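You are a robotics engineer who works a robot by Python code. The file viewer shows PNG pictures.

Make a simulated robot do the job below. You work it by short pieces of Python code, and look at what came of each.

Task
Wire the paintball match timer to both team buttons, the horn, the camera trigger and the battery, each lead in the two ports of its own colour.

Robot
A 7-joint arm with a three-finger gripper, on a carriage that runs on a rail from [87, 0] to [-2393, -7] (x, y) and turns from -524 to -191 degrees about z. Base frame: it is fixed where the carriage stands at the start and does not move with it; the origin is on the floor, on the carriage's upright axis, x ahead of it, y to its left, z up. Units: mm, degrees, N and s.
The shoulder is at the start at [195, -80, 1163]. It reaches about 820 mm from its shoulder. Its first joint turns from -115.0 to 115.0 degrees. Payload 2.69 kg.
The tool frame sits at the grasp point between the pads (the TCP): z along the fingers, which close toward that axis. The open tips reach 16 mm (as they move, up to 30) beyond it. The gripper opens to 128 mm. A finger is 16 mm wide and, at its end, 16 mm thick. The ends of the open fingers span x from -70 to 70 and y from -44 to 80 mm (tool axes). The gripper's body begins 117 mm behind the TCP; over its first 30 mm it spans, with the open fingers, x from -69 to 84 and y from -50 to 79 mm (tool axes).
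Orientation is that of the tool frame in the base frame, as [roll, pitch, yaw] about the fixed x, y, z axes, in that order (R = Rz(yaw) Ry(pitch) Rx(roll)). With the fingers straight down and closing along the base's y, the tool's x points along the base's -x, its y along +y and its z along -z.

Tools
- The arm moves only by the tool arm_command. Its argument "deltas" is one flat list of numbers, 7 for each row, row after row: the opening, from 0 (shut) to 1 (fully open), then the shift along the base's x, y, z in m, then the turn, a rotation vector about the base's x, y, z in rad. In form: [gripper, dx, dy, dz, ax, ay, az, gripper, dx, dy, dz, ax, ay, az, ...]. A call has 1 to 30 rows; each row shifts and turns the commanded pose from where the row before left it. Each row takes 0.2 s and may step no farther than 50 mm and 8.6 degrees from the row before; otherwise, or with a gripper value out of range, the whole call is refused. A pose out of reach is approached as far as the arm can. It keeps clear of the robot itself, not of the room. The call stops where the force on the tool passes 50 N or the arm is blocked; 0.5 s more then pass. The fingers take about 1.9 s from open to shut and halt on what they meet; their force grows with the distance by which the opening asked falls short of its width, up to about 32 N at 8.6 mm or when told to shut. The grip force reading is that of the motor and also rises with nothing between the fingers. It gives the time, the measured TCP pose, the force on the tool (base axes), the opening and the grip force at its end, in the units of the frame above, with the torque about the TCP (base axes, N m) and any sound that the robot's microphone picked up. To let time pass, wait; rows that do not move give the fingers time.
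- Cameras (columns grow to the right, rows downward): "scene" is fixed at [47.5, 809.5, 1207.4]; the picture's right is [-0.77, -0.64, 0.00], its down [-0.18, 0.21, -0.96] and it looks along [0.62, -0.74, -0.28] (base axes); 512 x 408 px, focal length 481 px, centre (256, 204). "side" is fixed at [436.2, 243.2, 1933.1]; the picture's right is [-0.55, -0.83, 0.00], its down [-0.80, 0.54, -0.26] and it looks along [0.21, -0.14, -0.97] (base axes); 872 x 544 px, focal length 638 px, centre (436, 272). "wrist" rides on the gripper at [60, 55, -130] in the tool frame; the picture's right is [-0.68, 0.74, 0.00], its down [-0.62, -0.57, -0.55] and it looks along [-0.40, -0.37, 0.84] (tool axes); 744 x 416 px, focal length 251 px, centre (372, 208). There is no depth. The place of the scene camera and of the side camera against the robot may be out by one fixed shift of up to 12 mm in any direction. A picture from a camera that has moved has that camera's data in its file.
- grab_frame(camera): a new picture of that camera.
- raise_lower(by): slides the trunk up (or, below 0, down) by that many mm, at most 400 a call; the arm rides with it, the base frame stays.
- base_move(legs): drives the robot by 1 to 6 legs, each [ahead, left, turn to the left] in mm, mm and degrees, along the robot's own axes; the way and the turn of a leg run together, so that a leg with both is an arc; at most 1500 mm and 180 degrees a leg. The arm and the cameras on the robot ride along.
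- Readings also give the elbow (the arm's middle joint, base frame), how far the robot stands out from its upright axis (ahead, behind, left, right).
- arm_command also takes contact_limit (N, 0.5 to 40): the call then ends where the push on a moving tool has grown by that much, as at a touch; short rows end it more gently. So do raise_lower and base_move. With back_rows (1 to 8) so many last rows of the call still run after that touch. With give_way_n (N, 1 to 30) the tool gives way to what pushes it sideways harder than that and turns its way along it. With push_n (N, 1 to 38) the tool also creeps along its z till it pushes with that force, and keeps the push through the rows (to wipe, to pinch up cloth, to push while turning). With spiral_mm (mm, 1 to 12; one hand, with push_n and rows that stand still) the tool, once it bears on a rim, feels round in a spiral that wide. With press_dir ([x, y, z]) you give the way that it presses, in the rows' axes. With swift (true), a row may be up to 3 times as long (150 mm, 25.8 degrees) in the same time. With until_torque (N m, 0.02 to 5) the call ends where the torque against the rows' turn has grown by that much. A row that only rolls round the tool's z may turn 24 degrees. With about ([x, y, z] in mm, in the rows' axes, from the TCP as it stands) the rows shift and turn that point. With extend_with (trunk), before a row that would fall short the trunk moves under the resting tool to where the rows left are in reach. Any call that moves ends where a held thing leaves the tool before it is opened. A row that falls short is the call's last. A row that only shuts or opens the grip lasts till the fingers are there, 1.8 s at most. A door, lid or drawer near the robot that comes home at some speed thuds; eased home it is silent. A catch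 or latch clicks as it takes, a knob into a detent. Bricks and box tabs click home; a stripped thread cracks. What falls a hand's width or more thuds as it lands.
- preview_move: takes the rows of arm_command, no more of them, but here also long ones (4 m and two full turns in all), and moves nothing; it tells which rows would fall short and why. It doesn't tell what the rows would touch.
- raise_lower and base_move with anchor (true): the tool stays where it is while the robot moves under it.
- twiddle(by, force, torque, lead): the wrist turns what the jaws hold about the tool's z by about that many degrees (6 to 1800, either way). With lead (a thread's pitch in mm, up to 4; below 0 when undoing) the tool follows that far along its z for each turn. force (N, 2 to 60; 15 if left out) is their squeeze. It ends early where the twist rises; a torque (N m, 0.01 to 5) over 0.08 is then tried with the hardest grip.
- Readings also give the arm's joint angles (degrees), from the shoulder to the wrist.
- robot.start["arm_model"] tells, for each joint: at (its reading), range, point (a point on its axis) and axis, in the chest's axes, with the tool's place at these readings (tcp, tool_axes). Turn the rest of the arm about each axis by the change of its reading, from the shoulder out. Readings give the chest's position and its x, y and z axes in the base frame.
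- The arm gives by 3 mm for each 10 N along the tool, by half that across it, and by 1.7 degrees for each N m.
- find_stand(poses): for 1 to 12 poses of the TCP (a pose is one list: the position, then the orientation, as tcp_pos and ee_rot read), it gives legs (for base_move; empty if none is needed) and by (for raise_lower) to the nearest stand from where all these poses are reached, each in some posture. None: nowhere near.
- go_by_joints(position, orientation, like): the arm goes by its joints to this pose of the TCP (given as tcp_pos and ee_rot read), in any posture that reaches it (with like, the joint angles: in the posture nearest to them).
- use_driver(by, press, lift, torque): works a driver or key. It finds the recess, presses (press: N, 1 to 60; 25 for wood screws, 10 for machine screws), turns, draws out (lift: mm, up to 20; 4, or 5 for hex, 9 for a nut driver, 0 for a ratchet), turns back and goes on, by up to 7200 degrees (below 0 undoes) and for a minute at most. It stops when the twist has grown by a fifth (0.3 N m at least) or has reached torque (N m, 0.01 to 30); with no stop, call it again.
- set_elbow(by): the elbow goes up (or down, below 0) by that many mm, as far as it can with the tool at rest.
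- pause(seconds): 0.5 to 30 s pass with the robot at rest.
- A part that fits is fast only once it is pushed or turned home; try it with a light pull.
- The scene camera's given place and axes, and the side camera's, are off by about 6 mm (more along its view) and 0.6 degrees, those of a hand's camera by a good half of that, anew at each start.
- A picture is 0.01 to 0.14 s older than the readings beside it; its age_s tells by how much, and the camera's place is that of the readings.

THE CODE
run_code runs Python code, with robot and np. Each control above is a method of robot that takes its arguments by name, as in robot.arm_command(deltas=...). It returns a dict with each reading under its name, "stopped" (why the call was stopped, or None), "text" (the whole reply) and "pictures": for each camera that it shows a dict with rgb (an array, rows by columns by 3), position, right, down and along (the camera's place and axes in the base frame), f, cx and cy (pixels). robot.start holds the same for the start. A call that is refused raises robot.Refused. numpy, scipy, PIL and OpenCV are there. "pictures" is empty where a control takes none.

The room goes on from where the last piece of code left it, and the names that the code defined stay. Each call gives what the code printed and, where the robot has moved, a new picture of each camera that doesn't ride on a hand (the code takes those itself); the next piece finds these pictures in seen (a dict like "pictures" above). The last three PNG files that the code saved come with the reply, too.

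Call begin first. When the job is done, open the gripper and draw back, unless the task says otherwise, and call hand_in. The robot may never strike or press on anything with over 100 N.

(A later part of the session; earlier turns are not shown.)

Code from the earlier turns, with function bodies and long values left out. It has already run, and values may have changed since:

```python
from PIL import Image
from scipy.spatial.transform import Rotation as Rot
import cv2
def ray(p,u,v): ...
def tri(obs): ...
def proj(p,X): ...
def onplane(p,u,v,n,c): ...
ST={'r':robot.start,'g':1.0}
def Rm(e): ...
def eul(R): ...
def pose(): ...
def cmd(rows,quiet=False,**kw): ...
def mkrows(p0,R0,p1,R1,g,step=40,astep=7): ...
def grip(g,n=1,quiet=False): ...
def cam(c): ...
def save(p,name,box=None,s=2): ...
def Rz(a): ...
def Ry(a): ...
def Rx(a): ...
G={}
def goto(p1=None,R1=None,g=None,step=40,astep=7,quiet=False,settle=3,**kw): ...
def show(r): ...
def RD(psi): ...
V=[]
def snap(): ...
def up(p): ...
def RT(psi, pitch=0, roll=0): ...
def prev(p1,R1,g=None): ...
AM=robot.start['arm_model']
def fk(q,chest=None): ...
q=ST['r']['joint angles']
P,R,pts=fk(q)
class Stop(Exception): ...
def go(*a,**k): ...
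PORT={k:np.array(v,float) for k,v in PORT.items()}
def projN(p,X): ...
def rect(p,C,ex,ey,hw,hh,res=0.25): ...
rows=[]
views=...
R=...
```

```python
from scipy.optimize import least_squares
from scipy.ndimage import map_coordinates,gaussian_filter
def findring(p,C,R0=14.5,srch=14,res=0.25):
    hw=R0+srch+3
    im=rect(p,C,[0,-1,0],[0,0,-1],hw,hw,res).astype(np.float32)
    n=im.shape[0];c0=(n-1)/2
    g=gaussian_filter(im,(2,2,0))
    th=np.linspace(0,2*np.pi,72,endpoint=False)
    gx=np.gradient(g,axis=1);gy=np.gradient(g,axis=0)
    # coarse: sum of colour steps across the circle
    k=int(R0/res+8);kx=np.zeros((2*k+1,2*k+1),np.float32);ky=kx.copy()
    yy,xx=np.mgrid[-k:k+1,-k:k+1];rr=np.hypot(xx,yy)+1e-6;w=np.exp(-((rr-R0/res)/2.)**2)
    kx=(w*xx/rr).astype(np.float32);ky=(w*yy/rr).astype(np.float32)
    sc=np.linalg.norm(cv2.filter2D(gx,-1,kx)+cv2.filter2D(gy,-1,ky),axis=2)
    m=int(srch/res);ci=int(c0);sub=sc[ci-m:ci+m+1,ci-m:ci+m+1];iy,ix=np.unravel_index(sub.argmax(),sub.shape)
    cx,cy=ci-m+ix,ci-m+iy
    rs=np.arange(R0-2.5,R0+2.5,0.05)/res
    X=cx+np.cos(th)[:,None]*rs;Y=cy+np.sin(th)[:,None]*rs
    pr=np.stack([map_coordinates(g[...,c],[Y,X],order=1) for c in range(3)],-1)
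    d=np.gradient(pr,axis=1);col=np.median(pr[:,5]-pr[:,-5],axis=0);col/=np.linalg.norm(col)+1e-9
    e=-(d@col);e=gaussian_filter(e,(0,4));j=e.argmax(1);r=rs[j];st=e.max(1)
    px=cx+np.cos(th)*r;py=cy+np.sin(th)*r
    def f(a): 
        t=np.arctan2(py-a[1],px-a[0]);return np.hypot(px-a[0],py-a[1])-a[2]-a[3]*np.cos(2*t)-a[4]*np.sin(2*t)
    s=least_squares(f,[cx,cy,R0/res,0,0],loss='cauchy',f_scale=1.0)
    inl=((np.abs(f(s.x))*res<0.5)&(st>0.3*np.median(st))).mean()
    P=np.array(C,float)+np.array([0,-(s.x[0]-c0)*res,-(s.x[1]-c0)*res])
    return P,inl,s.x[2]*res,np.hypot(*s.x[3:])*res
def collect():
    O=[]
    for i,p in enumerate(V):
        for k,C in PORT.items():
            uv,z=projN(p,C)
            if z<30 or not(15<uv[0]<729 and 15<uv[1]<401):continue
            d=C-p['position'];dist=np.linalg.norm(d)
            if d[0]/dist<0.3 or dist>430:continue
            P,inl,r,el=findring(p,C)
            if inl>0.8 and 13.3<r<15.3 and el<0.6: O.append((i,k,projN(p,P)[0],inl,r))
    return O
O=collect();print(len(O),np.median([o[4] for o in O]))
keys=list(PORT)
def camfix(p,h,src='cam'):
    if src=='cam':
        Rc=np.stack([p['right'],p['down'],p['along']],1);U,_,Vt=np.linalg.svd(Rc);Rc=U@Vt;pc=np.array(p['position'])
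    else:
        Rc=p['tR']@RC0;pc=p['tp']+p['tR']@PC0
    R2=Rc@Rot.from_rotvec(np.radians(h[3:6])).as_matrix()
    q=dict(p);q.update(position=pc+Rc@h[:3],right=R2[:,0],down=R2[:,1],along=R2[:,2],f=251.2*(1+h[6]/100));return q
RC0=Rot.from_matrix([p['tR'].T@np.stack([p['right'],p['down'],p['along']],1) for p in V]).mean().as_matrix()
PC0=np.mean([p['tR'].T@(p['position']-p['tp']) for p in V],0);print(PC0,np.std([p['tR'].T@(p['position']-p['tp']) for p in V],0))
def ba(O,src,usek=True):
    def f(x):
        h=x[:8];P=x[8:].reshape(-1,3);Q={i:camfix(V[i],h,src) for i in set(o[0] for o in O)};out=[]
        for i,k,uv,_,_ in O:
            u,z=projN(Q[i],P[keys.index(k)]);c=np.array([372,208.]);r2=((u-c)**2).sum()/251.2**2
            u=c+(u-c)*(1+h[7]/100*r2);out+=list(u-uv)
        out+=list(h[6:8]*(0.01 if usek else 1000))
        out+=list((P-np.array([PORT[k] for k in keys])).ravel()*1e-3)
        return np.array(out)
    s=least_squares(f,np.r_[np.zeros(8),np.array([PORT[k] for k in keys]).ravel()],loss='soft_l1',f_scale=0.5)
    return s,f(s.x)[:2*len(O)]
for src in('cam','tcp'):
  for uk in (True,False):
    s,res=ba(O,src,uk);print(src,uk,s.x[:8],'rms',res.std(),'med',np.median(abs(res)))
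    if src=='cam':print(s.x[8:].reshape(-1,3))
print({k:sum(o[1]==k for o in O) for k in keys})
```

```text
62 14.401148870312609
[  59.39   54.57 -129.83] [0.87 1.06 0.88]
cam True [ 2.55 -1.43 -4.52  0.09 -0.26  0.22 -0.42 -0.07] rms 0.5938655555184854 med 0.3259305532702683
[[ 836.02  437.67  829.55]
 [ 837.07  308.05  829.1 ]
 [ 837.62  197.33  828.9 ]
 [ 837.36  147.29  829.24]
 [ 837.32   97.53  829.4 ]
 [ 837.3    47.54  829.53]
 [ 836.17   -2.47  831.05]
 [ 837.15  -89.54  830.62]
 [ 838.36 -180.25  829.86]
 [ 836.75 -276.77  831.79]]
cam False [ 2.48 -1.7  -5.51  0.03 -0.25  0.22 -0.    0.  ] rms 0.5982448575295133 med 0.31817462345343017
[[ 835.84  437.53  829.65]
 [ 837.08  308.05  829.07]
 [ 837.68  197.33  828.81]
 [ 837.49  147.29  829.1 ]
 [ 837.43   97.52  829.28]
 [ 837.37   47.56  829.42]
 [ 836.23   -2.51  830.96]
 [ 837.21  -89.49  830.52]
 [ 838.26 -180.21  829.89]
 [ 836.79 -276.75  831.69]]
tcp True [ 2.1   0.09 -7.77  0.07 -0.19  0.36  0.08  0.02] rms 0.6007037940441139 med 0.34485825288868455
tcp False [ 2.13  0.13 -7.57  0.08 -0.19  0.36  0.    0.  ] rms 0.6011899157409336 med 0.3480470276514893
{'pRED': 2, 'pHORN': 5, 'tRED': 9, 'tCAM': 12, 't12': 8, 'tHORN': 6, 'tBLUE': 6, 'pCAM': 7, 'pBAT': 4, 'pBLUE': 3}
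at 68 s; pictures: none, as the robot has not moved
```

```python
go([640,120,880],RT(42.5),g=1.0)
FG=[]
for g in (1.0,0.7,0.45,0.25):
    grip(g,4,quiet=True);p=cam('wrist');p['w']=ST['r']['gripper_width'];p['tp'],p['tR']=pose();FG.append(p)
PCn=np.array([60,55,-130.])
def toolcam(h):
    R2=RC0@Rot.from_rotvec(np.radians(h[3:6])).as_matrix()
    return dict(position=PCn+RC0@h[:3],right=R2[:,0],down=R2[:,1],along=R2[:,2],f=251.2,cx=372.,cy=208.)
AZ={'A':90,'B':-30,'C':210}
def drawfing(p,h,ztip,s=4):
    im=cv2.resize(p['rgb'],None,fx=s,fy=s,interpolation=cv2.INTER_CUBIC);c=toolcam(h)
    R=p['w']/2+8;t=np.linspace(0,2*np.pi,50)
    for a in AZ.values():
        for z in (ztip,ztip-20):
            X=np.stack([R*np.cos(np.radians(a))+8*np.cos(t),R*np.sin(np.radians(a))+8*np.sin(t),0*t+z],1)
            uv=projN(c,X)[0]*s-0.5
            cv2.polylines(im,[np.round(uv*16).astype(np.int32)],True,(255,0,255),1,cv2.LINE_AA,4)
    return im
h0=np.array([2.3,-0.7,-6,0.05,-0.22,0.29])
im=drawfing(FG[0],h0,16);Image.fromarray(im[350:1300,850:2050]).save('a.png')
im=drawfing(FG[3],h0,29);Image.fromarray(im[500:1000,1200:1800]).resize((1200,1000)).save('b.png')
```

```text
t 70.4 pos [642.0, 121.3, 878.6] rot [179.9, -0.1, -137.2] F [-0.06, -0.12, 0.1] T [0.01, 0.02, -0.05] w 128.1 gf 0.1 stop None
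   > stops so far: 2
at 76 s; pictures: scene, side, a.png, b.png
```

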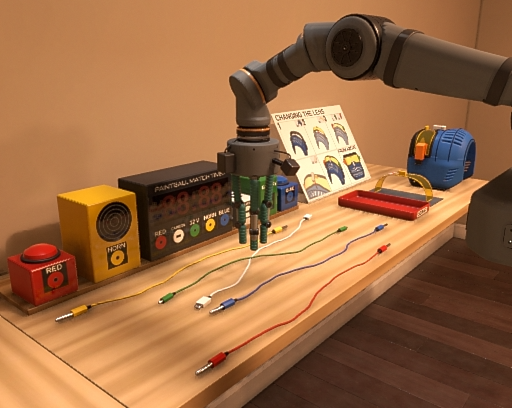

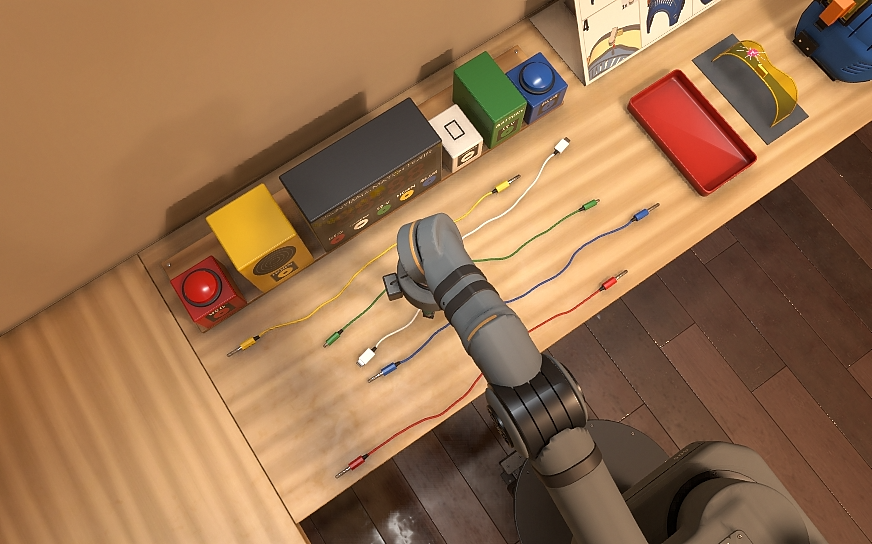

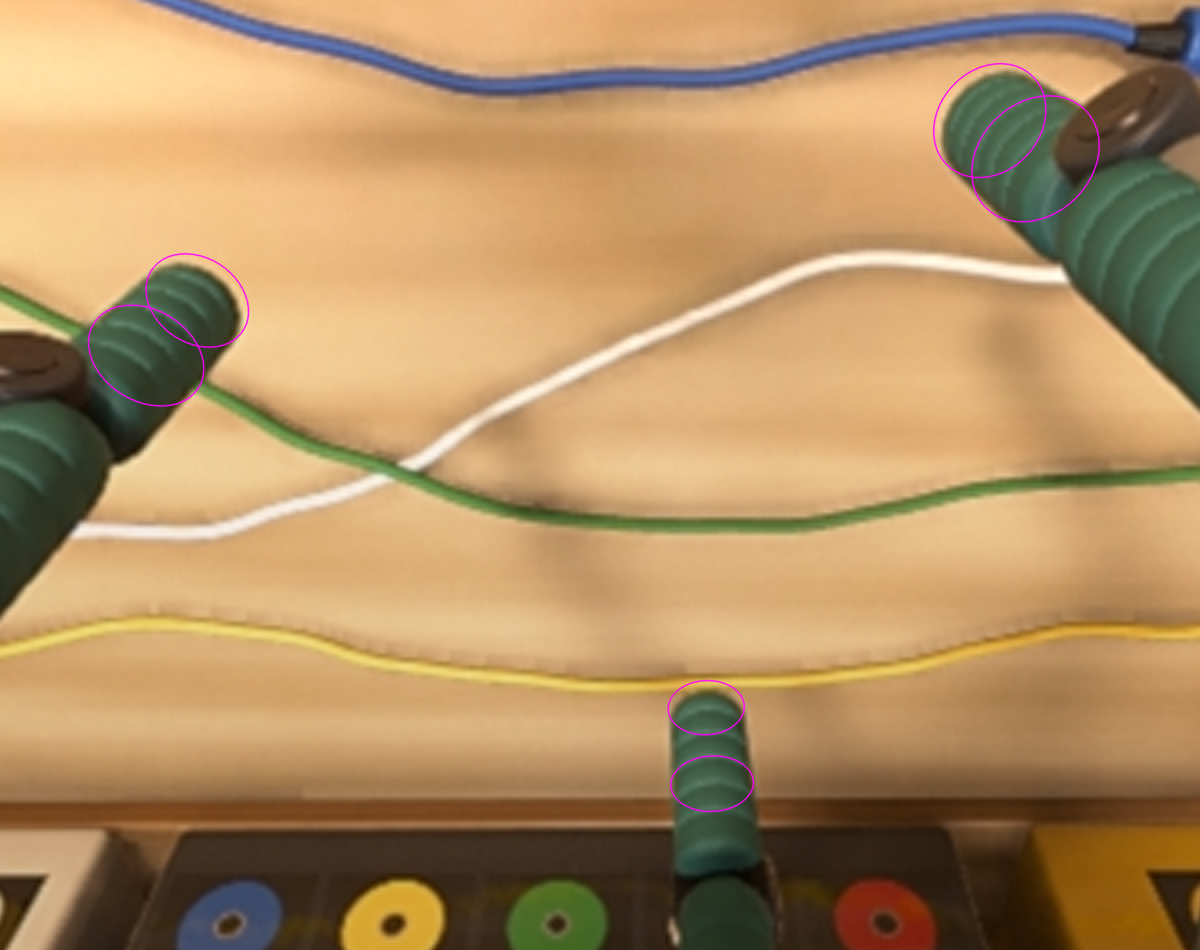

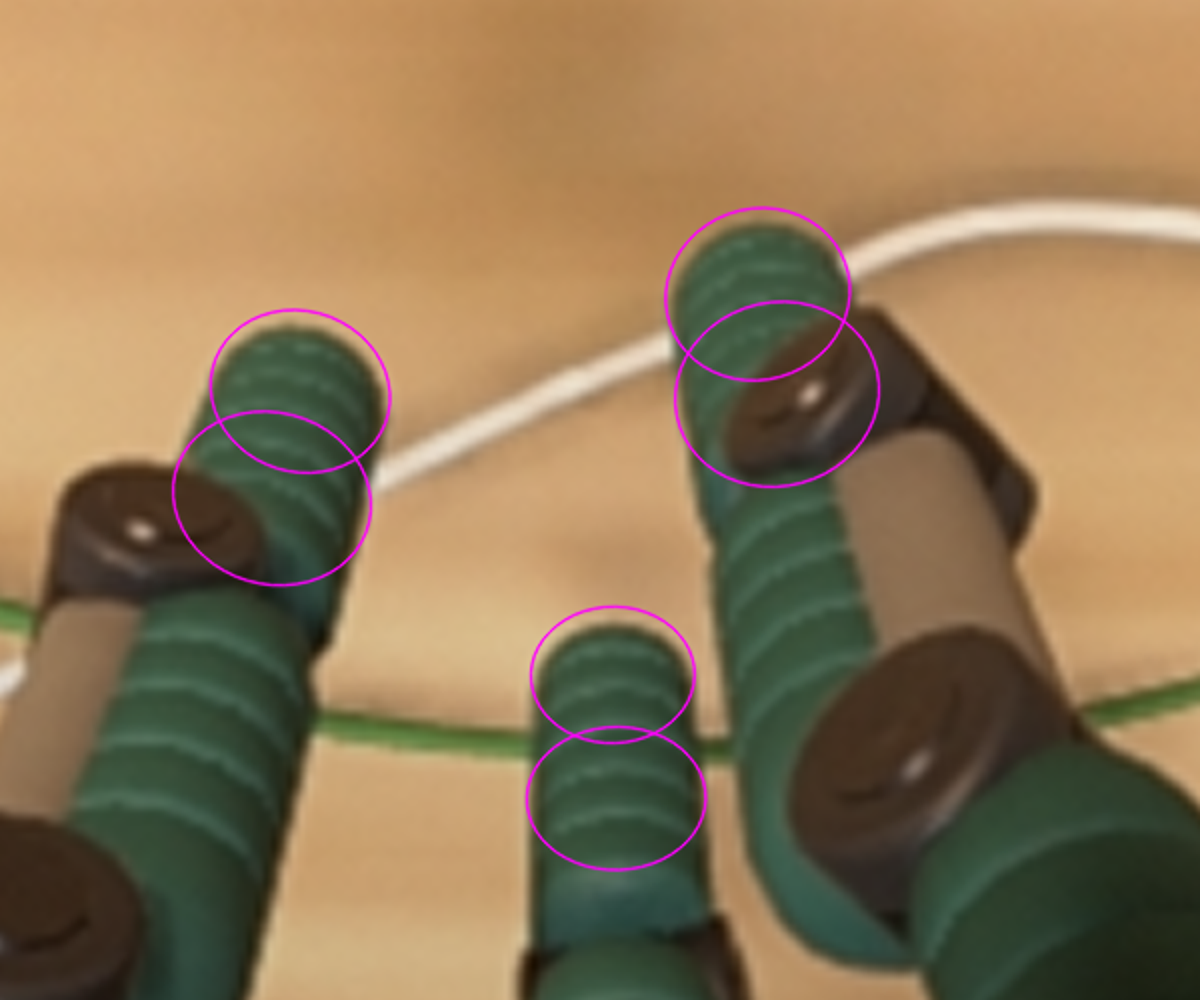

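```python
def fingedges(p,h,zt):
    c=toolcam(h);R=p['w']/2+8;out=[]
    im=p['rgb'].astype(np.float32);s=im[...,0]
    for a in AZ.values():
        ctr=R*np.array([np.cos(np.radians(a)),np.sin(np.radians(a))]);d=ctr-c['position'][:2];d/=np.linalg.norm(d);n=np.array([-d[1],d[0]])
        for sg in(1,-1):
            for z in np.arange(zt-20,zt-5,1.0):
                rs=np.arange(5.5,10.5,0.05);X=np.c_[ctr+sg*rs[:,None]*n,np.full(len(rs),z)]
                uv=projN(c,X)[0];v=map_coordinates(s,[uv[:,1]-.5,uv[:,0]-.5],order=3)
                if v[-1]<170 or v[0]>100: continue
                j=np.argmax(v>(v[-10:].mean()+v[:10].mean())/2);out.append((ctr,uv[j]))
    return out
FE=sum([fingedges(p,h0,z) for p,z in zip(FG,(15,26,29,28))],[]);print(len(FE))
FC=np.array([e[0] for e in FE]);FU=np.array([e[1] for e in FE])
def fres(h,rf):
    c=toolcam(h);d=c['along']+np.outer((FU[:,0]-372)/251.2,c['right'])+np.outer((FU[:,1]-208)/251.2,c['down'])
    d=d[:,:2]/np.linalg.norm(d[:,:2],axis=1)[:,None];v=FC-c['position'][:2]
    return np.abs(v[:,0]*d[:,1]-v[:,1]*d[:,0])-rf
RCn=np.array([[-0.6757,0.7372,0],[-0.6165,-0.5651,-0.5483],[-0.4042,-0.3705,0.8363]]).T
v=np.array([-60,-55,0.]);print(RC0.T)
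def toolpose(p):
    # mean of the two (independently noisy) readings of the tool pose
    Rc=np.stack([p['right'],p['down'],p['along']],1);R1=Rot.from_matrix(Rc@RC0.T);t1=p['position']-R1.as_matrix()@PCn
    return t1,R1.as_matrix()
D=np.array([np.r_[toolpose(p)[0]-p['tp'],np.degrees(Rot.from_matrix(toolpose(p)[1]@p['tR'].T).as_rotvec())] for p in V]);print(D.mean(0),D.std(0))
def mkcam(t,R,h,rgb=None):
    c=toolcam(h);return dict(position=t+R@c['position'],right=R@c['right'],down=R@c['down'],along=R@c['along'],f=251.2,cx=372.,cy=208.,rgb=rgb)
def ba2(O):
    ids=sorted(set(o[0] for o in O));TP={i:toolpose(V[i]) for i in ids}
    def f(x,ret=False):
        h=x[:6];rf=x[6];P=x[7:37].reshape(-1,3);dp=x[37:].reshape(-1,6);out=[];Q={};pri=[]
        for i,d in zip(ids,dp):
            t=V[i]['tp']+d[:3];R=Rot.from_rotvec(np.radians(d[3:])).as_matrix()@V[i]['tR'];Q[i]=mkcam(t,R,h)
            e2=np.r_[t-TP[i][0],np.degrees(Rot.from_matrix(R@TP[i][1].T).as_rotvec())]
            pri.append((d,e2))
            out+=list(d/SIG)+list(e2/SIG)
        pr=np.array([projN(Q[i],P[keys.index(k)])[0]-uv for i,k,uv,_,_ in O]).ravel()
        if ret:return pr,np.array(pri),fres(h,rf)
        out+=list(pr/0.15)+list(fres(h,rf)/0.5)+list(h[:3]/4)+list(h[3:]/0.4)+list((P[:,0]-P[:,0].mean())/0.5)+list((P[:,2]-P[:,2].mean())/0.5)
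        return np.array(out)
    s=least_squares(f,np.r_[h0,8,np.array([PORT[k] for k in keys]).ravel(),np.zeros(6*len(ids))],loss='soft_l1',f_scale=2)
    return s,f(s.x,True)
SIG=np.array([.7,.7,.7,.15,.15,.15])
s,(pr,pri,fr)=ba2(O);print(s.x[:7],pr.std(),fr.std());print(pri.std(0));print(s.x[7:37].reshape(-1,3))
print(np.sqrt(np.diag(np.linalg.inv(s.jac.T@s.jac)))[:13])
H=s.x[:6].copy();print(toolcam(H))
```

```text
277
[[-0.68  0.74 -0.  ]
 [-0.62 -0.57 -0.55]
 [-0.4  -0.37  0.84]]
[ 0.86 -0.03 -0.01 -0.01  0.02  0.01] [0.81 0.87 1.   0.08 0.08 0.07]
[ 2.49 -0.89 -5.6   0.   -0.28  0.34  7.72] 0.029142810393975517 0.15844860281914752
[[0.43 0.41 0.68 0.06 0.05 0.05]
 [0.57 0.69 0.59 0.05 0.06 0.06]]
[[ 836.46  437.2   830.85]
 [ 836.37  306.97  831.03]
 [ 836.53  196.98  830.91]
 [ 836.54  146.95  830.96]
 [ 836.63   97.02  830.91]
 [ 836.6    47.08  831.03]
 [ 836.73   -2.8   830.97]
 [ 836.79  -89.57  831.01]
 [ 836.94 -180.41  831.1 ]
 [ 836.84 -276.83  831.2 ]]
[0.18 0.48 0.68 0.06 0.05 0.04 0.03 0.51 0.66 0.9  0.38 0.29 0.88]
{'position': array([  61.13,   59.41, -134.19]), 'right': array([-0.68,  0.73,  0.  ]), 'down': array([-0.61, -0.57, -0.55]), 'along': array([-0.4 , -0.37,  0.84]), 'f': 251.2, 'cx': 372.0, 'cy': 208.0}
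at 76 s; pictures: none, as the robot has not moved
```

```python
for k,P in zip(keys,s.x[7:37].reshape(-1,3)): PORT[k]=P.copy()
def wc():
    p=cam('wrist');tp,tR=pose();t1,R1=toolpose(p)
    t=(tp+t1)/2;R=Rot.from_matrix([tR,R1]).mean().as_matrix()
    q=mkcam(t,R,H,p['rgb']);q.update(tp=t,tR=R,w=ST['r']['gripper_width']);return q
go([660,380,860],RT(60),g=0.17)
go([660,380,830])
r=cmd([[0.17,0,0,-0.002,0,0,0]]*20,contact_limit=3)
r=robot.pause(seconds=0.6);ST['r']=r;show(r)
go(pose()[0]+[0,0,25])
```

```text
t 78.3 pos [659.6, 379.3, 860.7] rot [-179.9, 0.1, -120.3] F [0.17, 0.13, 0.04] T [0.01, 0.01, -0.01] w 21.6 gf 0.0 stop None
   > stops so far: 2
t 79.2 pos [659.7, 381.7, 830.3] rot [-179.9, 0.1, -120.1] F [0.06, 0.41, -0.25] T [0.01, -0.02, 0.03] w 21.6 gf 0.1 stop None
   > stops so far: 2
t 82.3 pos [658.8, 378.6, 809.8] rot [-179.9, 0.1, -120.2] F [-1.2, -0.6, 1.0] T [-0.01, 0.02, 0.0] w 21.6 gf 0.1 stop stopped in row 13: the force on the tool changed by as much as was asked; the commanded pose now lies on the row's line, as far along as the tool got
   > stops so far: 2
   > stopped in row 13: the force on the tool changed by as much as was asked; the commanded pose now lies on the row's line, as far along as the tool got
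t 82.9 pos [659.7, 379.9, 809.5] rot [-179.9, 0.0, -120.1] F [-0.21, 0.17, 0.12] T [-0.02, 0.01, 0.01] w 21.6 gf 0.1 stop None
   > stops so far: 2
t 83.7 pos [659.5, 381.5, 834.3] rot [-179.9, 0.0, -120.1] F [-0.19, 0.03, 0.76] T [-0.01, 0.01, 0.03] w 21.6 gf 0.1 stop None
   > stops so far: 2
at 84 s; pictures: scene, side
```

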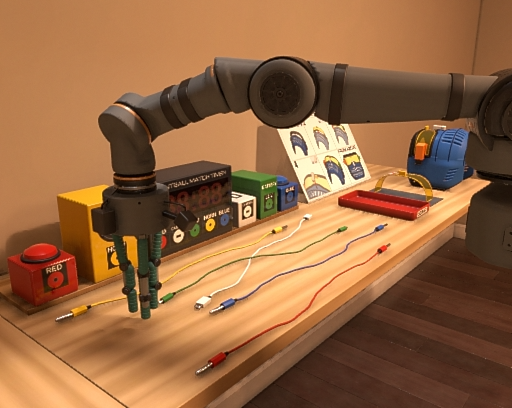

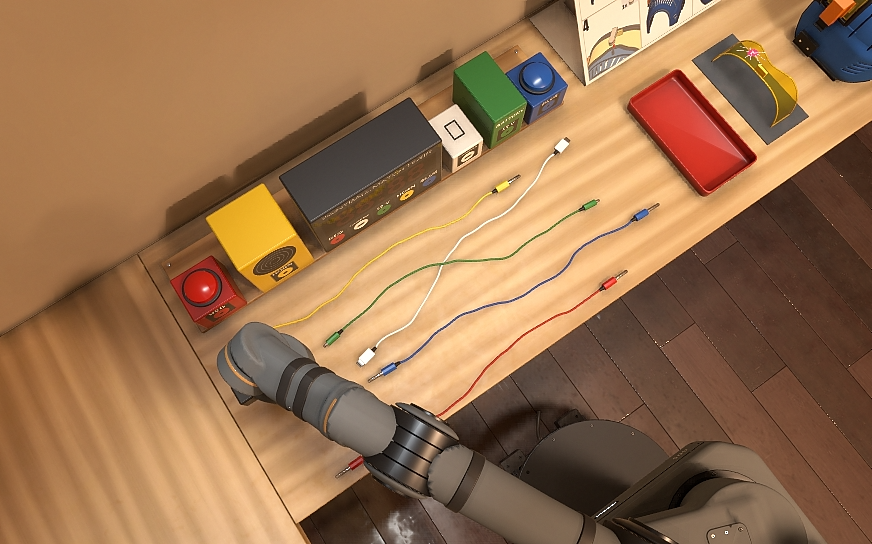

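```python
TZ=781.0
W=[]
go([660,340,835],RT(60),g=0.17);W.append(wc())
go([690,280,835],RT(42.5));W.append(wc())
go([640,220,835],RT(-20));W.append(wc())
def top(p,C,hw=60,hh=40,res=0.15,z=7): return rect(p,[C[0],C[1],TZ+z],[0,-1,0],[-1,0,0],hw,hh,res)
for i,p in enumerate(W):
    save(top(p,[645,275],75,80,0.15),'abc'[i]+'.png',s=1)
```

```text
t 84.8 pos [660.1, 339.3, 833.5] rot [-179.9, 0.1, -120.1] F [-0.14, -0.36, -0.17] T [0.03, -0.01, -0.01] w 21.6 gf 0.1 stop None
   > stops so far: 2
t 86.3 pos [688.6, 281.6, 836.5] rot [180.0, 0.2, -137.7] F [0.11, -0.15, -0.43] T [0.0, 0.02, -0.01] w 21.6 gf 0.1 stop None
   > stops so far: 2
t 88.7 pos [641.4, 217.4, 835.1] rot [179.8, -0.2, 160.1] F [-0.11, 0.03, 0.51] T [-0.01, 0.01, 0.01] w 21.6 gf 0.1 stop None
   > stops so far: 2
at 89 s; pictures: scene, side, a.png, b.png, c.png
```

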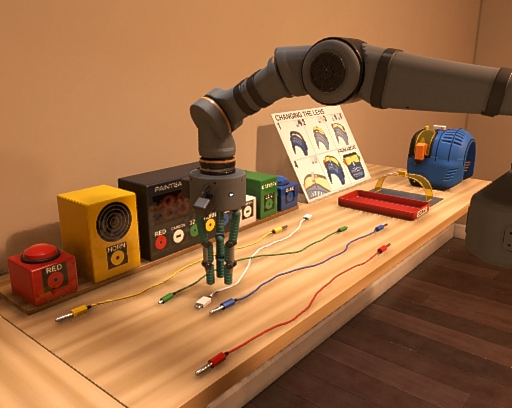

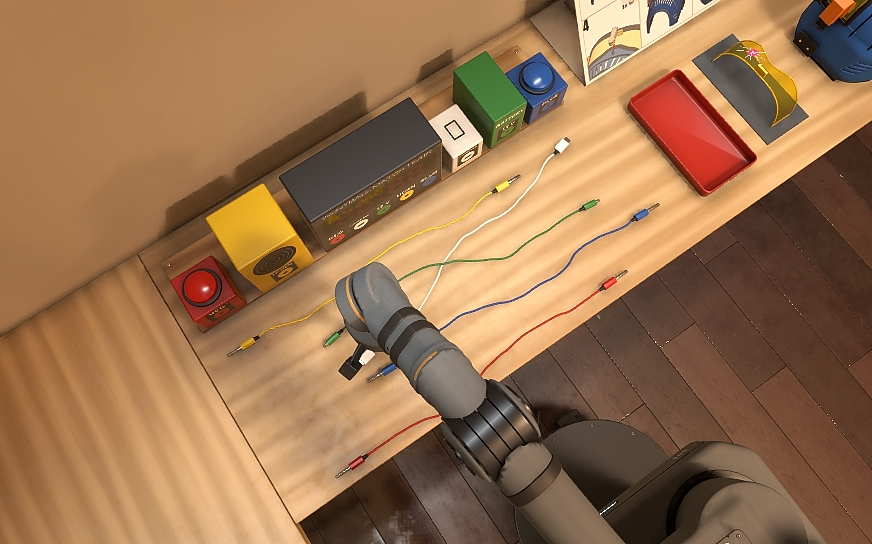

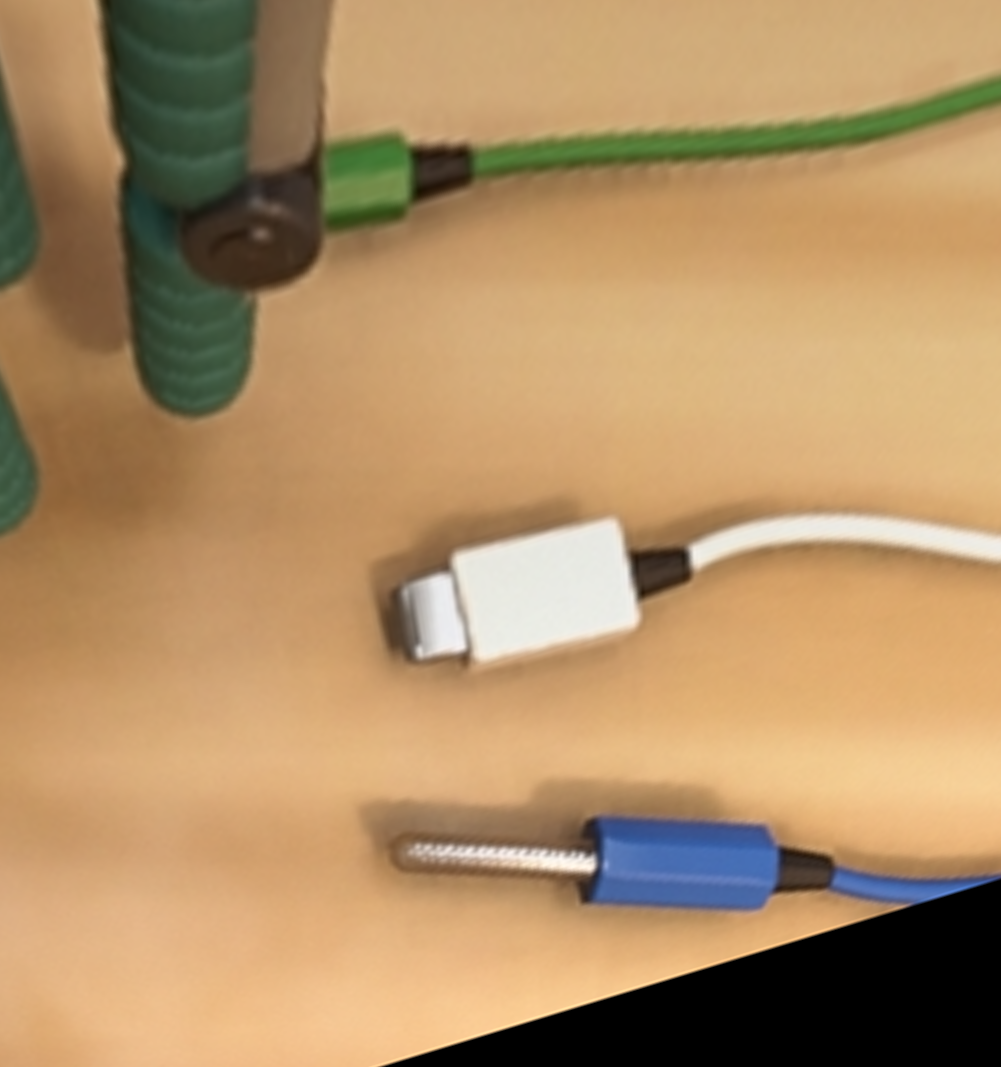

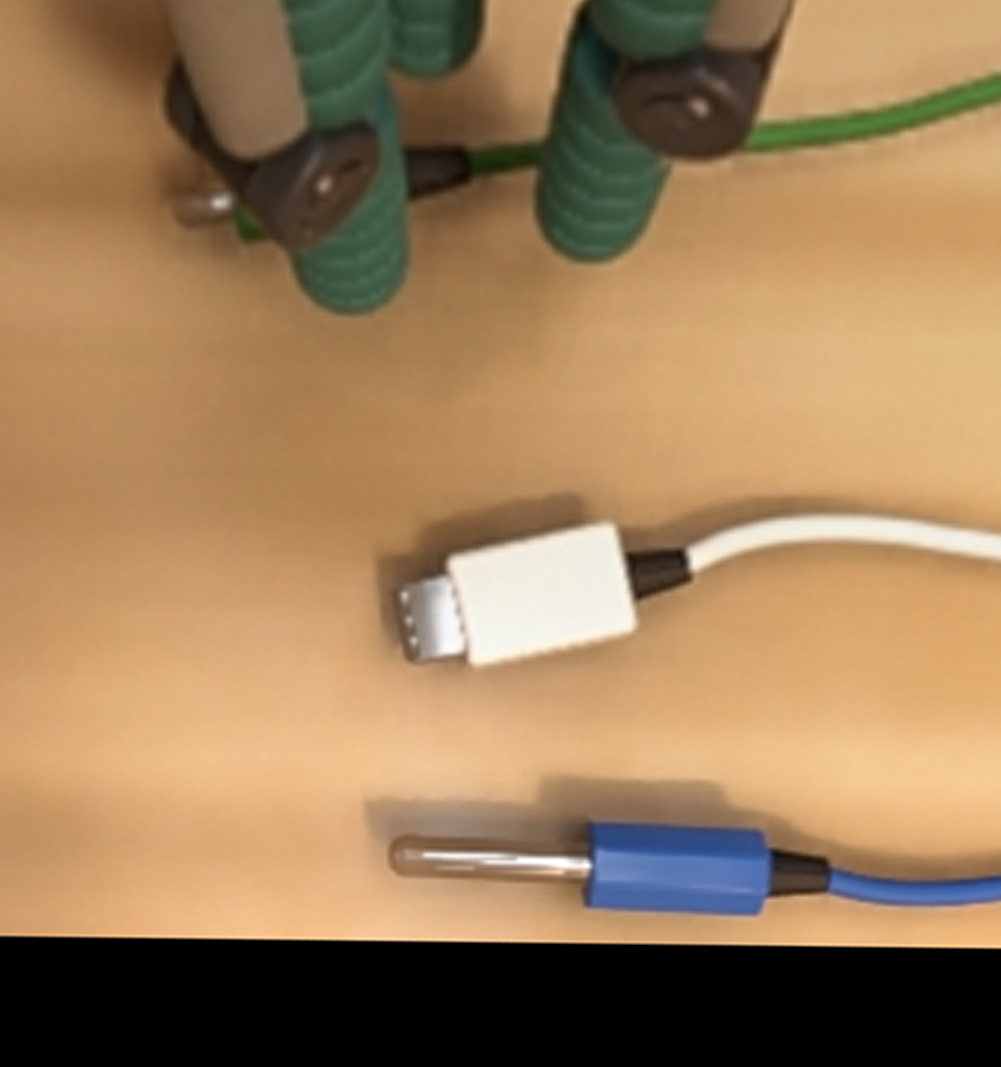

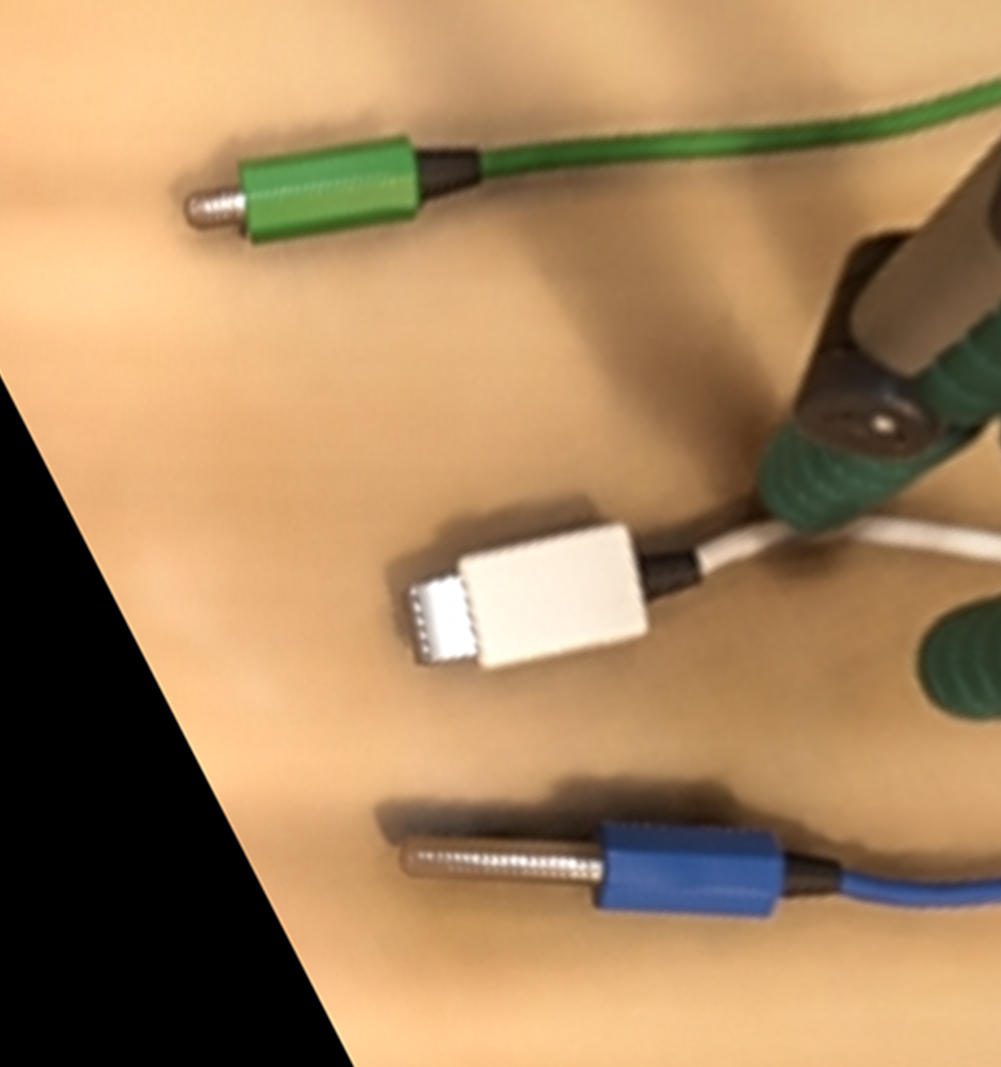

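```python
VC=[]
for p in V:
    t1,R1=toolpose(p);q=mkcam((t1+p['tp'])/2,Rot.from_matrix([R1,p['tR']]).mean().as_matrix(),H,p['rgb']);VC.append(q)
def front(p,yc,hw,res=0.5):
    im=rect(p,[836.6,yc,880],[0,-1,0],[0,0,-1],hw,110,res).copy()
    for y in range(int(np.ceil((yc-hw)/50))*50,int(yc+hw),50):
        u=int((yc+hw-y)/res);cv2.line(im,(u,0),(u,im.shape[0]),(0,255,255),1);cv2.putText(im,str(y),(u+2,12),0,0.45,(0,255,255))
    for z in range(780,990,40):
        v=int((990-z)/res);cv2.line(im,(0,v),(im.shape[1],v),(0,255,255),1);cv2.putText(im,str(z),(2,v-2),0,0.45,(0,255,255))
    return im
save(np.vstack([front(VC[0],80,420),front(VC[8],80,420),front(VC[16],80,420)]),'a.png',s=1)
# hand body: overlay on the close scene view
p=G[0.12][0];r=G[0.12][2];tp=np.array(r['tcp_pos']);
ex=np.array(p['right']);im=rect(p,tp+[0,0,70],ex,[0,0,-1],110,120,0.25).copy()
for a in range(-100,101,20):
    u=int((a+110)/.25);cv2.line(im,(u,0),(u,im.shape[0]),(0,255,255),1);cv2.putText(im,str(a),(u+2,12),0,0.45,(0,255,255))
for z in range(-40,190,20):
    v=int((190-z)/.25);cv2.line(im,(0,v),(im.shape[1],v),(0,255,255),1);cv2.putText(im,str(z),(2,v-2),0,0.45,(0,255,255))
save(im,'b.png',s=1)
save(seen['scene'],'c.png',box=(150,60,300,300),s=4)
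```

```text
at 89 s; pictures: a.png, b.png, c.png
```

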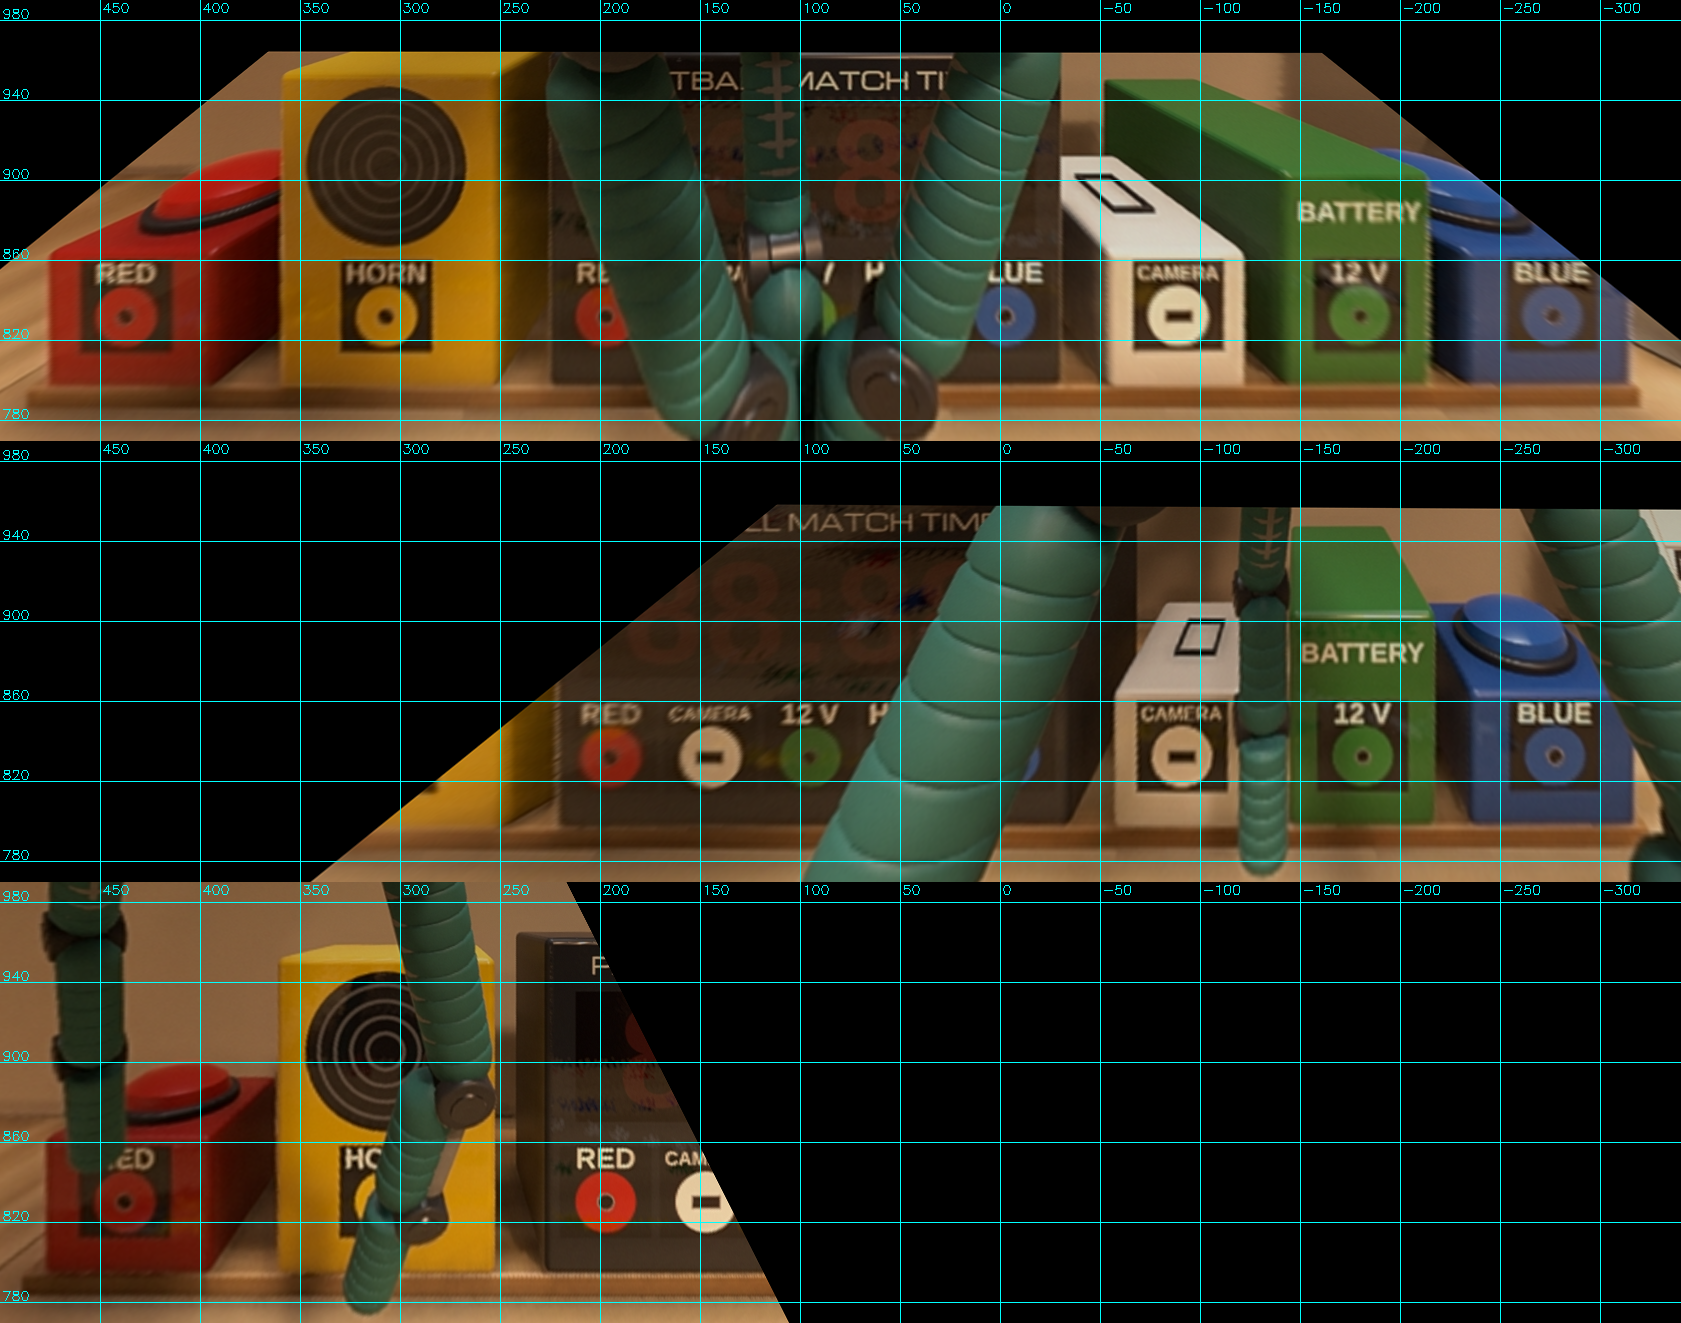

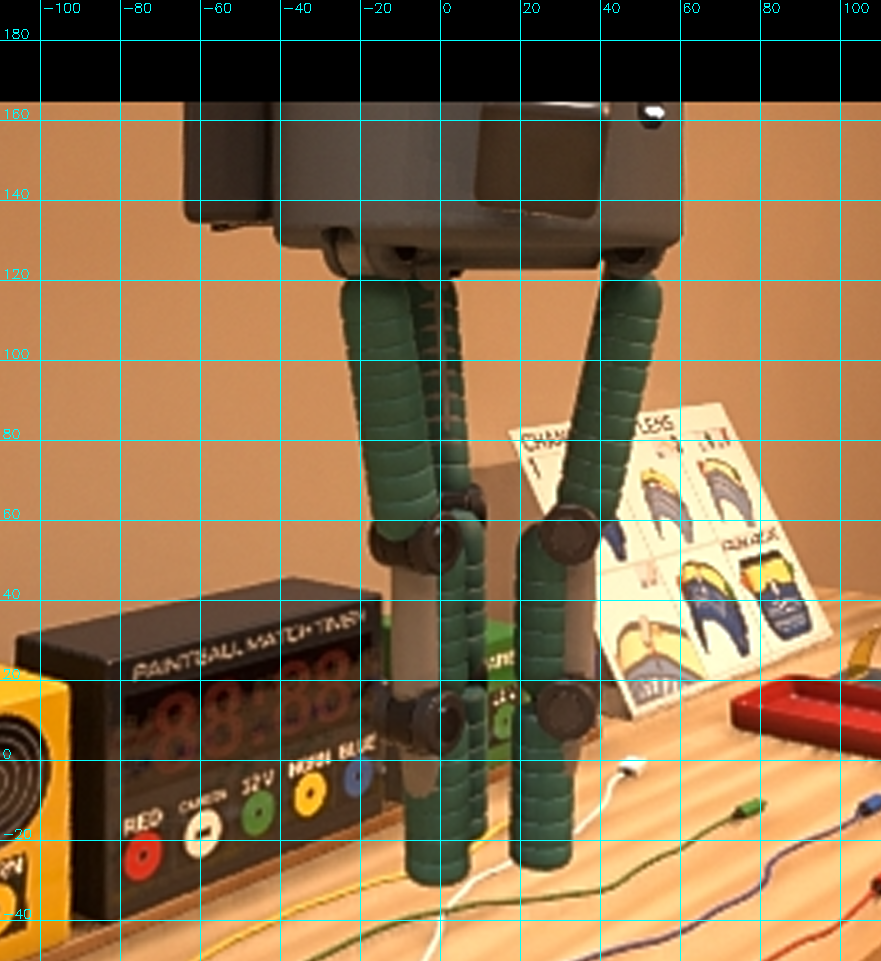

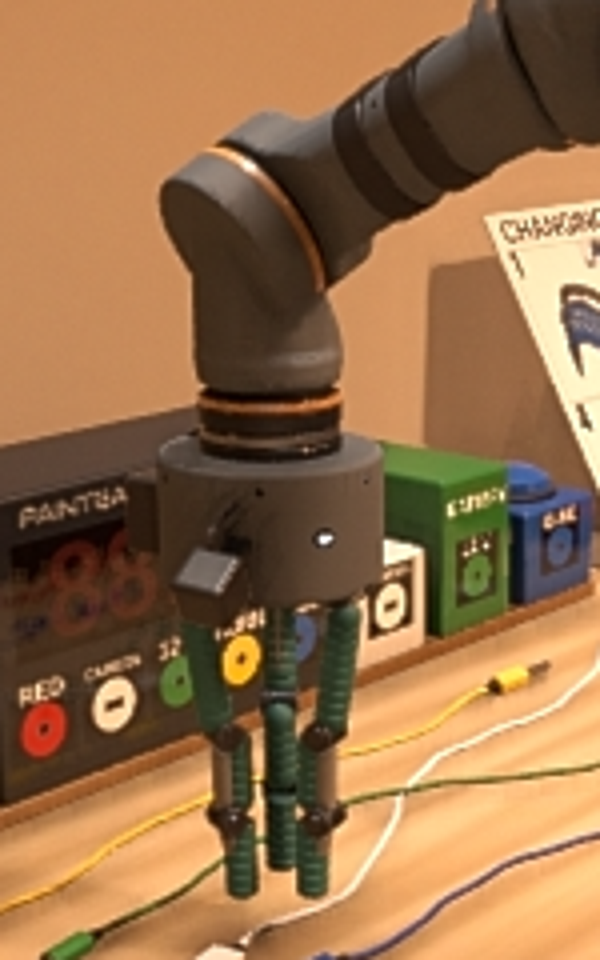

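```python
def multi(views,C,z,hw=40,hh=20,res=0.2):
    out=[]
    for p in views:
        uv,d=projN(p,[C[0],C[1],z])
        if d>0 and 10<uv[0]<734 and 10<uv[1]<406 and np.linalg.norm(np.array([C[0],C[1],z])-p['position'])<330:
            im=rect(p,[C[0],C[1],z],[0,-1,0],[-1,0,0],hw,hh,res).copy()
            cv2.line(im,(int(hw/res),0),(int(hw/res),im.shape[0]),(255,0,255),1);cv2.line(im,(0,int(hh/res)),(im.shape[1],int(hh/res)),(255,0,255),1)
            cv2.putText(im,str(np.round(p['position']-[C[0],C[1],z]).astype(int)),(2,14),0,0.5,(0,0,0));out.append(im)
    while len(out)%4: out.append(out[0]*0)
    return np.vstack([np.hstack(out[i:i+4]) for i in range(0,len(out),4)])
save(multi(VC+W,[693,300],788),'a.png',s=1)
save(multi(VC+W,[766,-122],788),'b.png',s=1)
```

```text
at 89 s; pictures: a.png, b.png
```

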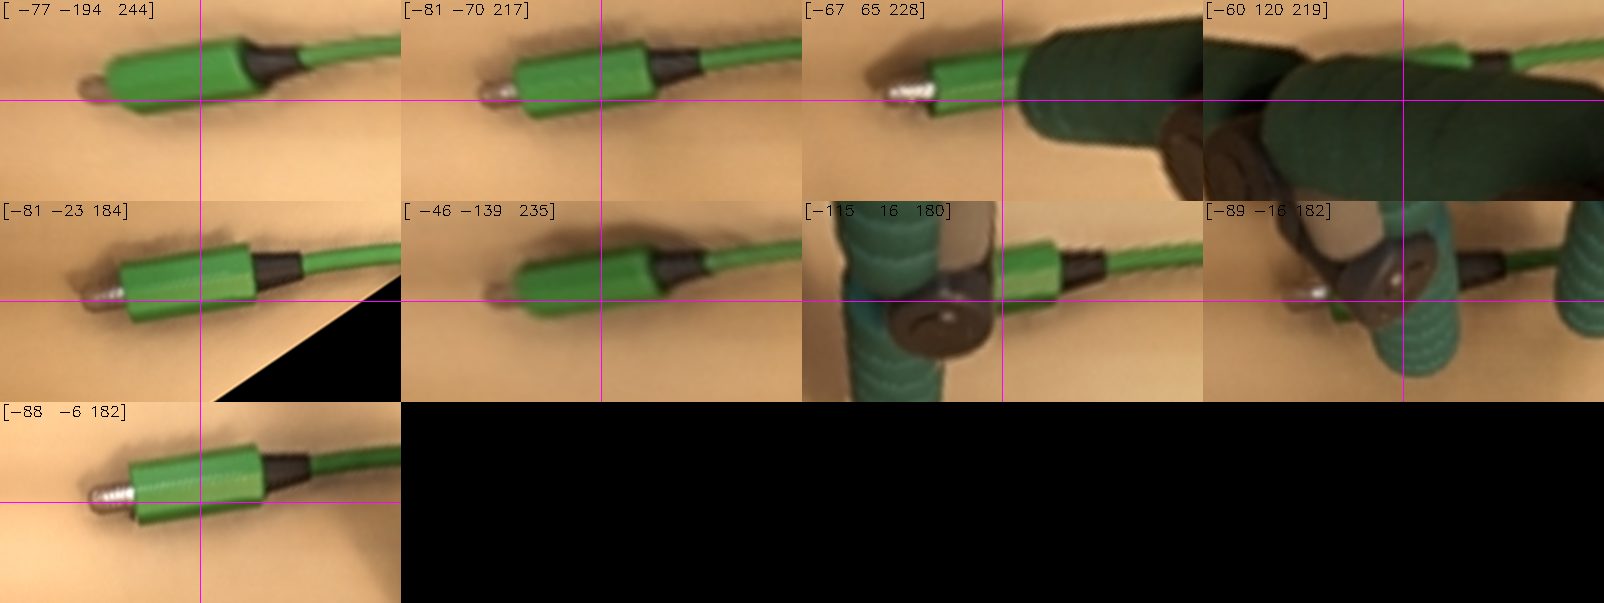

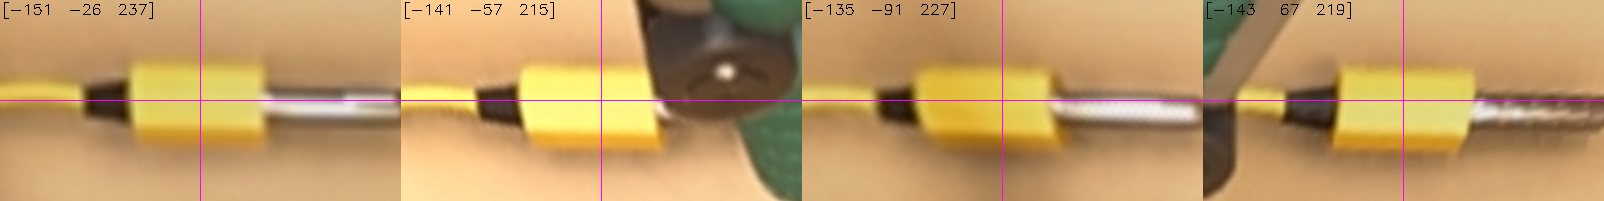

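```python
TZ=782.0
def ztip(w):
    R=w/2+8;return 29.3-68+np.sqrt(68**2-(R+8-40)**2)
def handpts(w):
    R=w/2+8;zt=ztip(w);t=np.linspace(0,2*np.pi,24,endpoint=False);P={}
    for n,a in AZ.items():
        e=np.array([np.cos(np.radians(a)),np.sin(np.radians(a)),0]);s_=np.array([-e[1],e[0],0]);ez=np.array([0,0,1.]);L=[]
        circ=np.outer(np.cos(t),e)+np.outer(np.sin(t),s_)
        for z in np.linspace(zt,zt-85,10):L.append(R*e+8*circ+z*ez)
        P['f'+n]=np.vstack(L);L=[]
        for z in (zt-39,zt-83):
            for q in(-10,10):L.append((R+8)*e+z*ez+q*s_+8*(np.outer(np.cos(t),e)+np.outer(np.sin(t),ez)))
        for f in np.linspace(0,1,8):L.append(((R+8)*(1-f)+40*f)*e+((zt-83)*(1-f)-120*f)*ez+9*circ)
        P['k'+n]=np.vstack(L)
    c=np.c_[np.cos(t),np.sin(t),0*t]
    P['body']=np.vstack([r*c+[0,0,z] for z in(-120,-150,-185) for r in(30,52)]+[40*c+[0,0,z] for z in (-220,-250,-280,-310)])
    L=[]
    for a in range(115,171,11):
        for z in(-128,-150,-178):L.append([75*np.cos(np.radians(a)),75*np.sin(np.radians(a)),z])
    P['box']=np.array(L)
    sp=np.random.RandomState(0).randn(80,3);sp/=np.linalg.norm(sp,axis=1)[:,None]
    P['cam']=np.array([66,61,-143])+25*sp
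    return P
BOX={'red':(836.6,915,399,476,797,865),'redbtn':(845,905,408,467,865,892),'horn':(836.6,935,253,361,797,951),'timer':(836.6,932,-31,225,797,961),'camb':(836.6,915,-122,-57,797,864),
'bat':(836.6,940,-216,-145,797,903),'blue':(836.6,915,-315,-238,797,865),'bluebtn':(845,905,-306,-247,865,892),'board':(828,945,-322,485,782,797),'wall':(965,1200,-2000,2000,0,2000),
'sign':(825,965,-680,-375,782,1050),'tray':(530,775,-520,-385,782,810),'table':(455,965,-2000,2000,700,782)}
def clear(p,R,w,n=5,skip=()):
    out=[]
    for k,X in handpts(w).items():
        Y=X@R.T+p
        for b,(x0,x1,y0,y1,z0,z1) in BOX.items():
            if b in skip: continue
            lo=np.array([x0,y0,z0]);hi=np.array([x1,y1,z1]);d=np.maximum(lo-Y,Y-hi)
            sd=np.linalg.norm(np.maximum(d,0),axis=1)+np.minimum(d.max(1),0);out.append((round(sd.min(),1),k,b))
    return sorted(out)[:n]
def RF(az,th,roll=0):
    # finger A in front; plug points along base azimuth az; tool leans back by th
    return Rz(az)@Rx(roll)@Ry(-th)@RD(-90)
def gripF(th,d=13.):
    # contact point (on plug axis) in the tool frame
    R=(d+16)/np.sqrt(3);w=2*(R-8);th=np.radians(th)
    return np.array([0,-R/2,ztip(w)-(d/2-0.5-8*np.sin(th))/np.cos(th)]),w
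c,w=gripF(31);print(c,w)
R=RF(-90,31);print(R,eul(R));p=np.array([765,-116,788.5])-R@c;print(p,clear(p,R,25,8))
for k in ('tHORN','pHORN','pRED','pBLUE'):
    R=RF(0,31);p=PORT[k]-[31,0,0]-R@c;wr=p-280*R[:,2];print(k,p,clear(p,R,w),np.hypot(wr[0]-139,wr[1]),wr[2])
```

```text
[ 0.   -8.37 25.37] 17.486315612998297
[[ 1.    0.    0.  ]
 [ 0.   -0.86 -0.52]
 [-0.    0.52 -0.86]] [149.   0.   0.]
[ 765.   -110.11  814.56] [(np.float64(-1.1), 'fB', 'table'), (np.float64(-1.1), 'fC', 'table'), (np.float64(14.7), 'fA', 'table'), (np.float64(19.7), 'body', 'timer'), (np.float64(22.8), 'kB', 'table'), (np.float64(22.8), 'kC', 'table'), (np.float64(28.0), 'kB', 'timer'), (np.float64(33.1), 'kB', 'board')]
tHORN [799.71  47.08 857.09] [(np.float64(1.5), 'fA', 'timer'), (np.float64(13.6), 'kA', 'timer'), (np.float64(23.0), 'fB', 'timer'), (np.float64(23.0), 'fC', 'timer'), (np.float64(38.5), 'fB', 'board')] 518.6390476518718 1097.0986793203
pHORN [799.48 306.97 857.09] [(np.float64(1.7), 'fA', 'horn'), (np.float64(13.8), 'kA', 'horn'), (np.float64(23.2), 'fB', 'horn'), (np.float64(23.2), 'fC', 'horn'), (np.float64(38.6), 'fB', 'board')] 600.6356792748813 1097.0965420074035
pRED [799.57 437.2  856.91] [(np.float64(1.6), 'fA', 'red'), (np.float64(18.1), 'kA', 'red'), (np.float64(18.4), 'fA', 'redbtn'), (np.float64(22.1), 'kA', 'redbtn'), (np.float64(23.2), 'fB', 'red')] 676.5866059561885 1096.9170741266664
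pBLUE [ 799.95 -276.83  857.26] [(np.float64(1.2), 'fA', 'blue'), (np.float64(17.9), 'fA', 'bluebtn'), (np.float64(18.0), 'kA', 'blue'), (np.float64(21.7), 'kA', 'bluebtn'), (np.float64(22.8), 'fB', 'blue')] 586.2194904497849 1097.26769955547
at 89 s; pictures: none, as the robot has not moved
```

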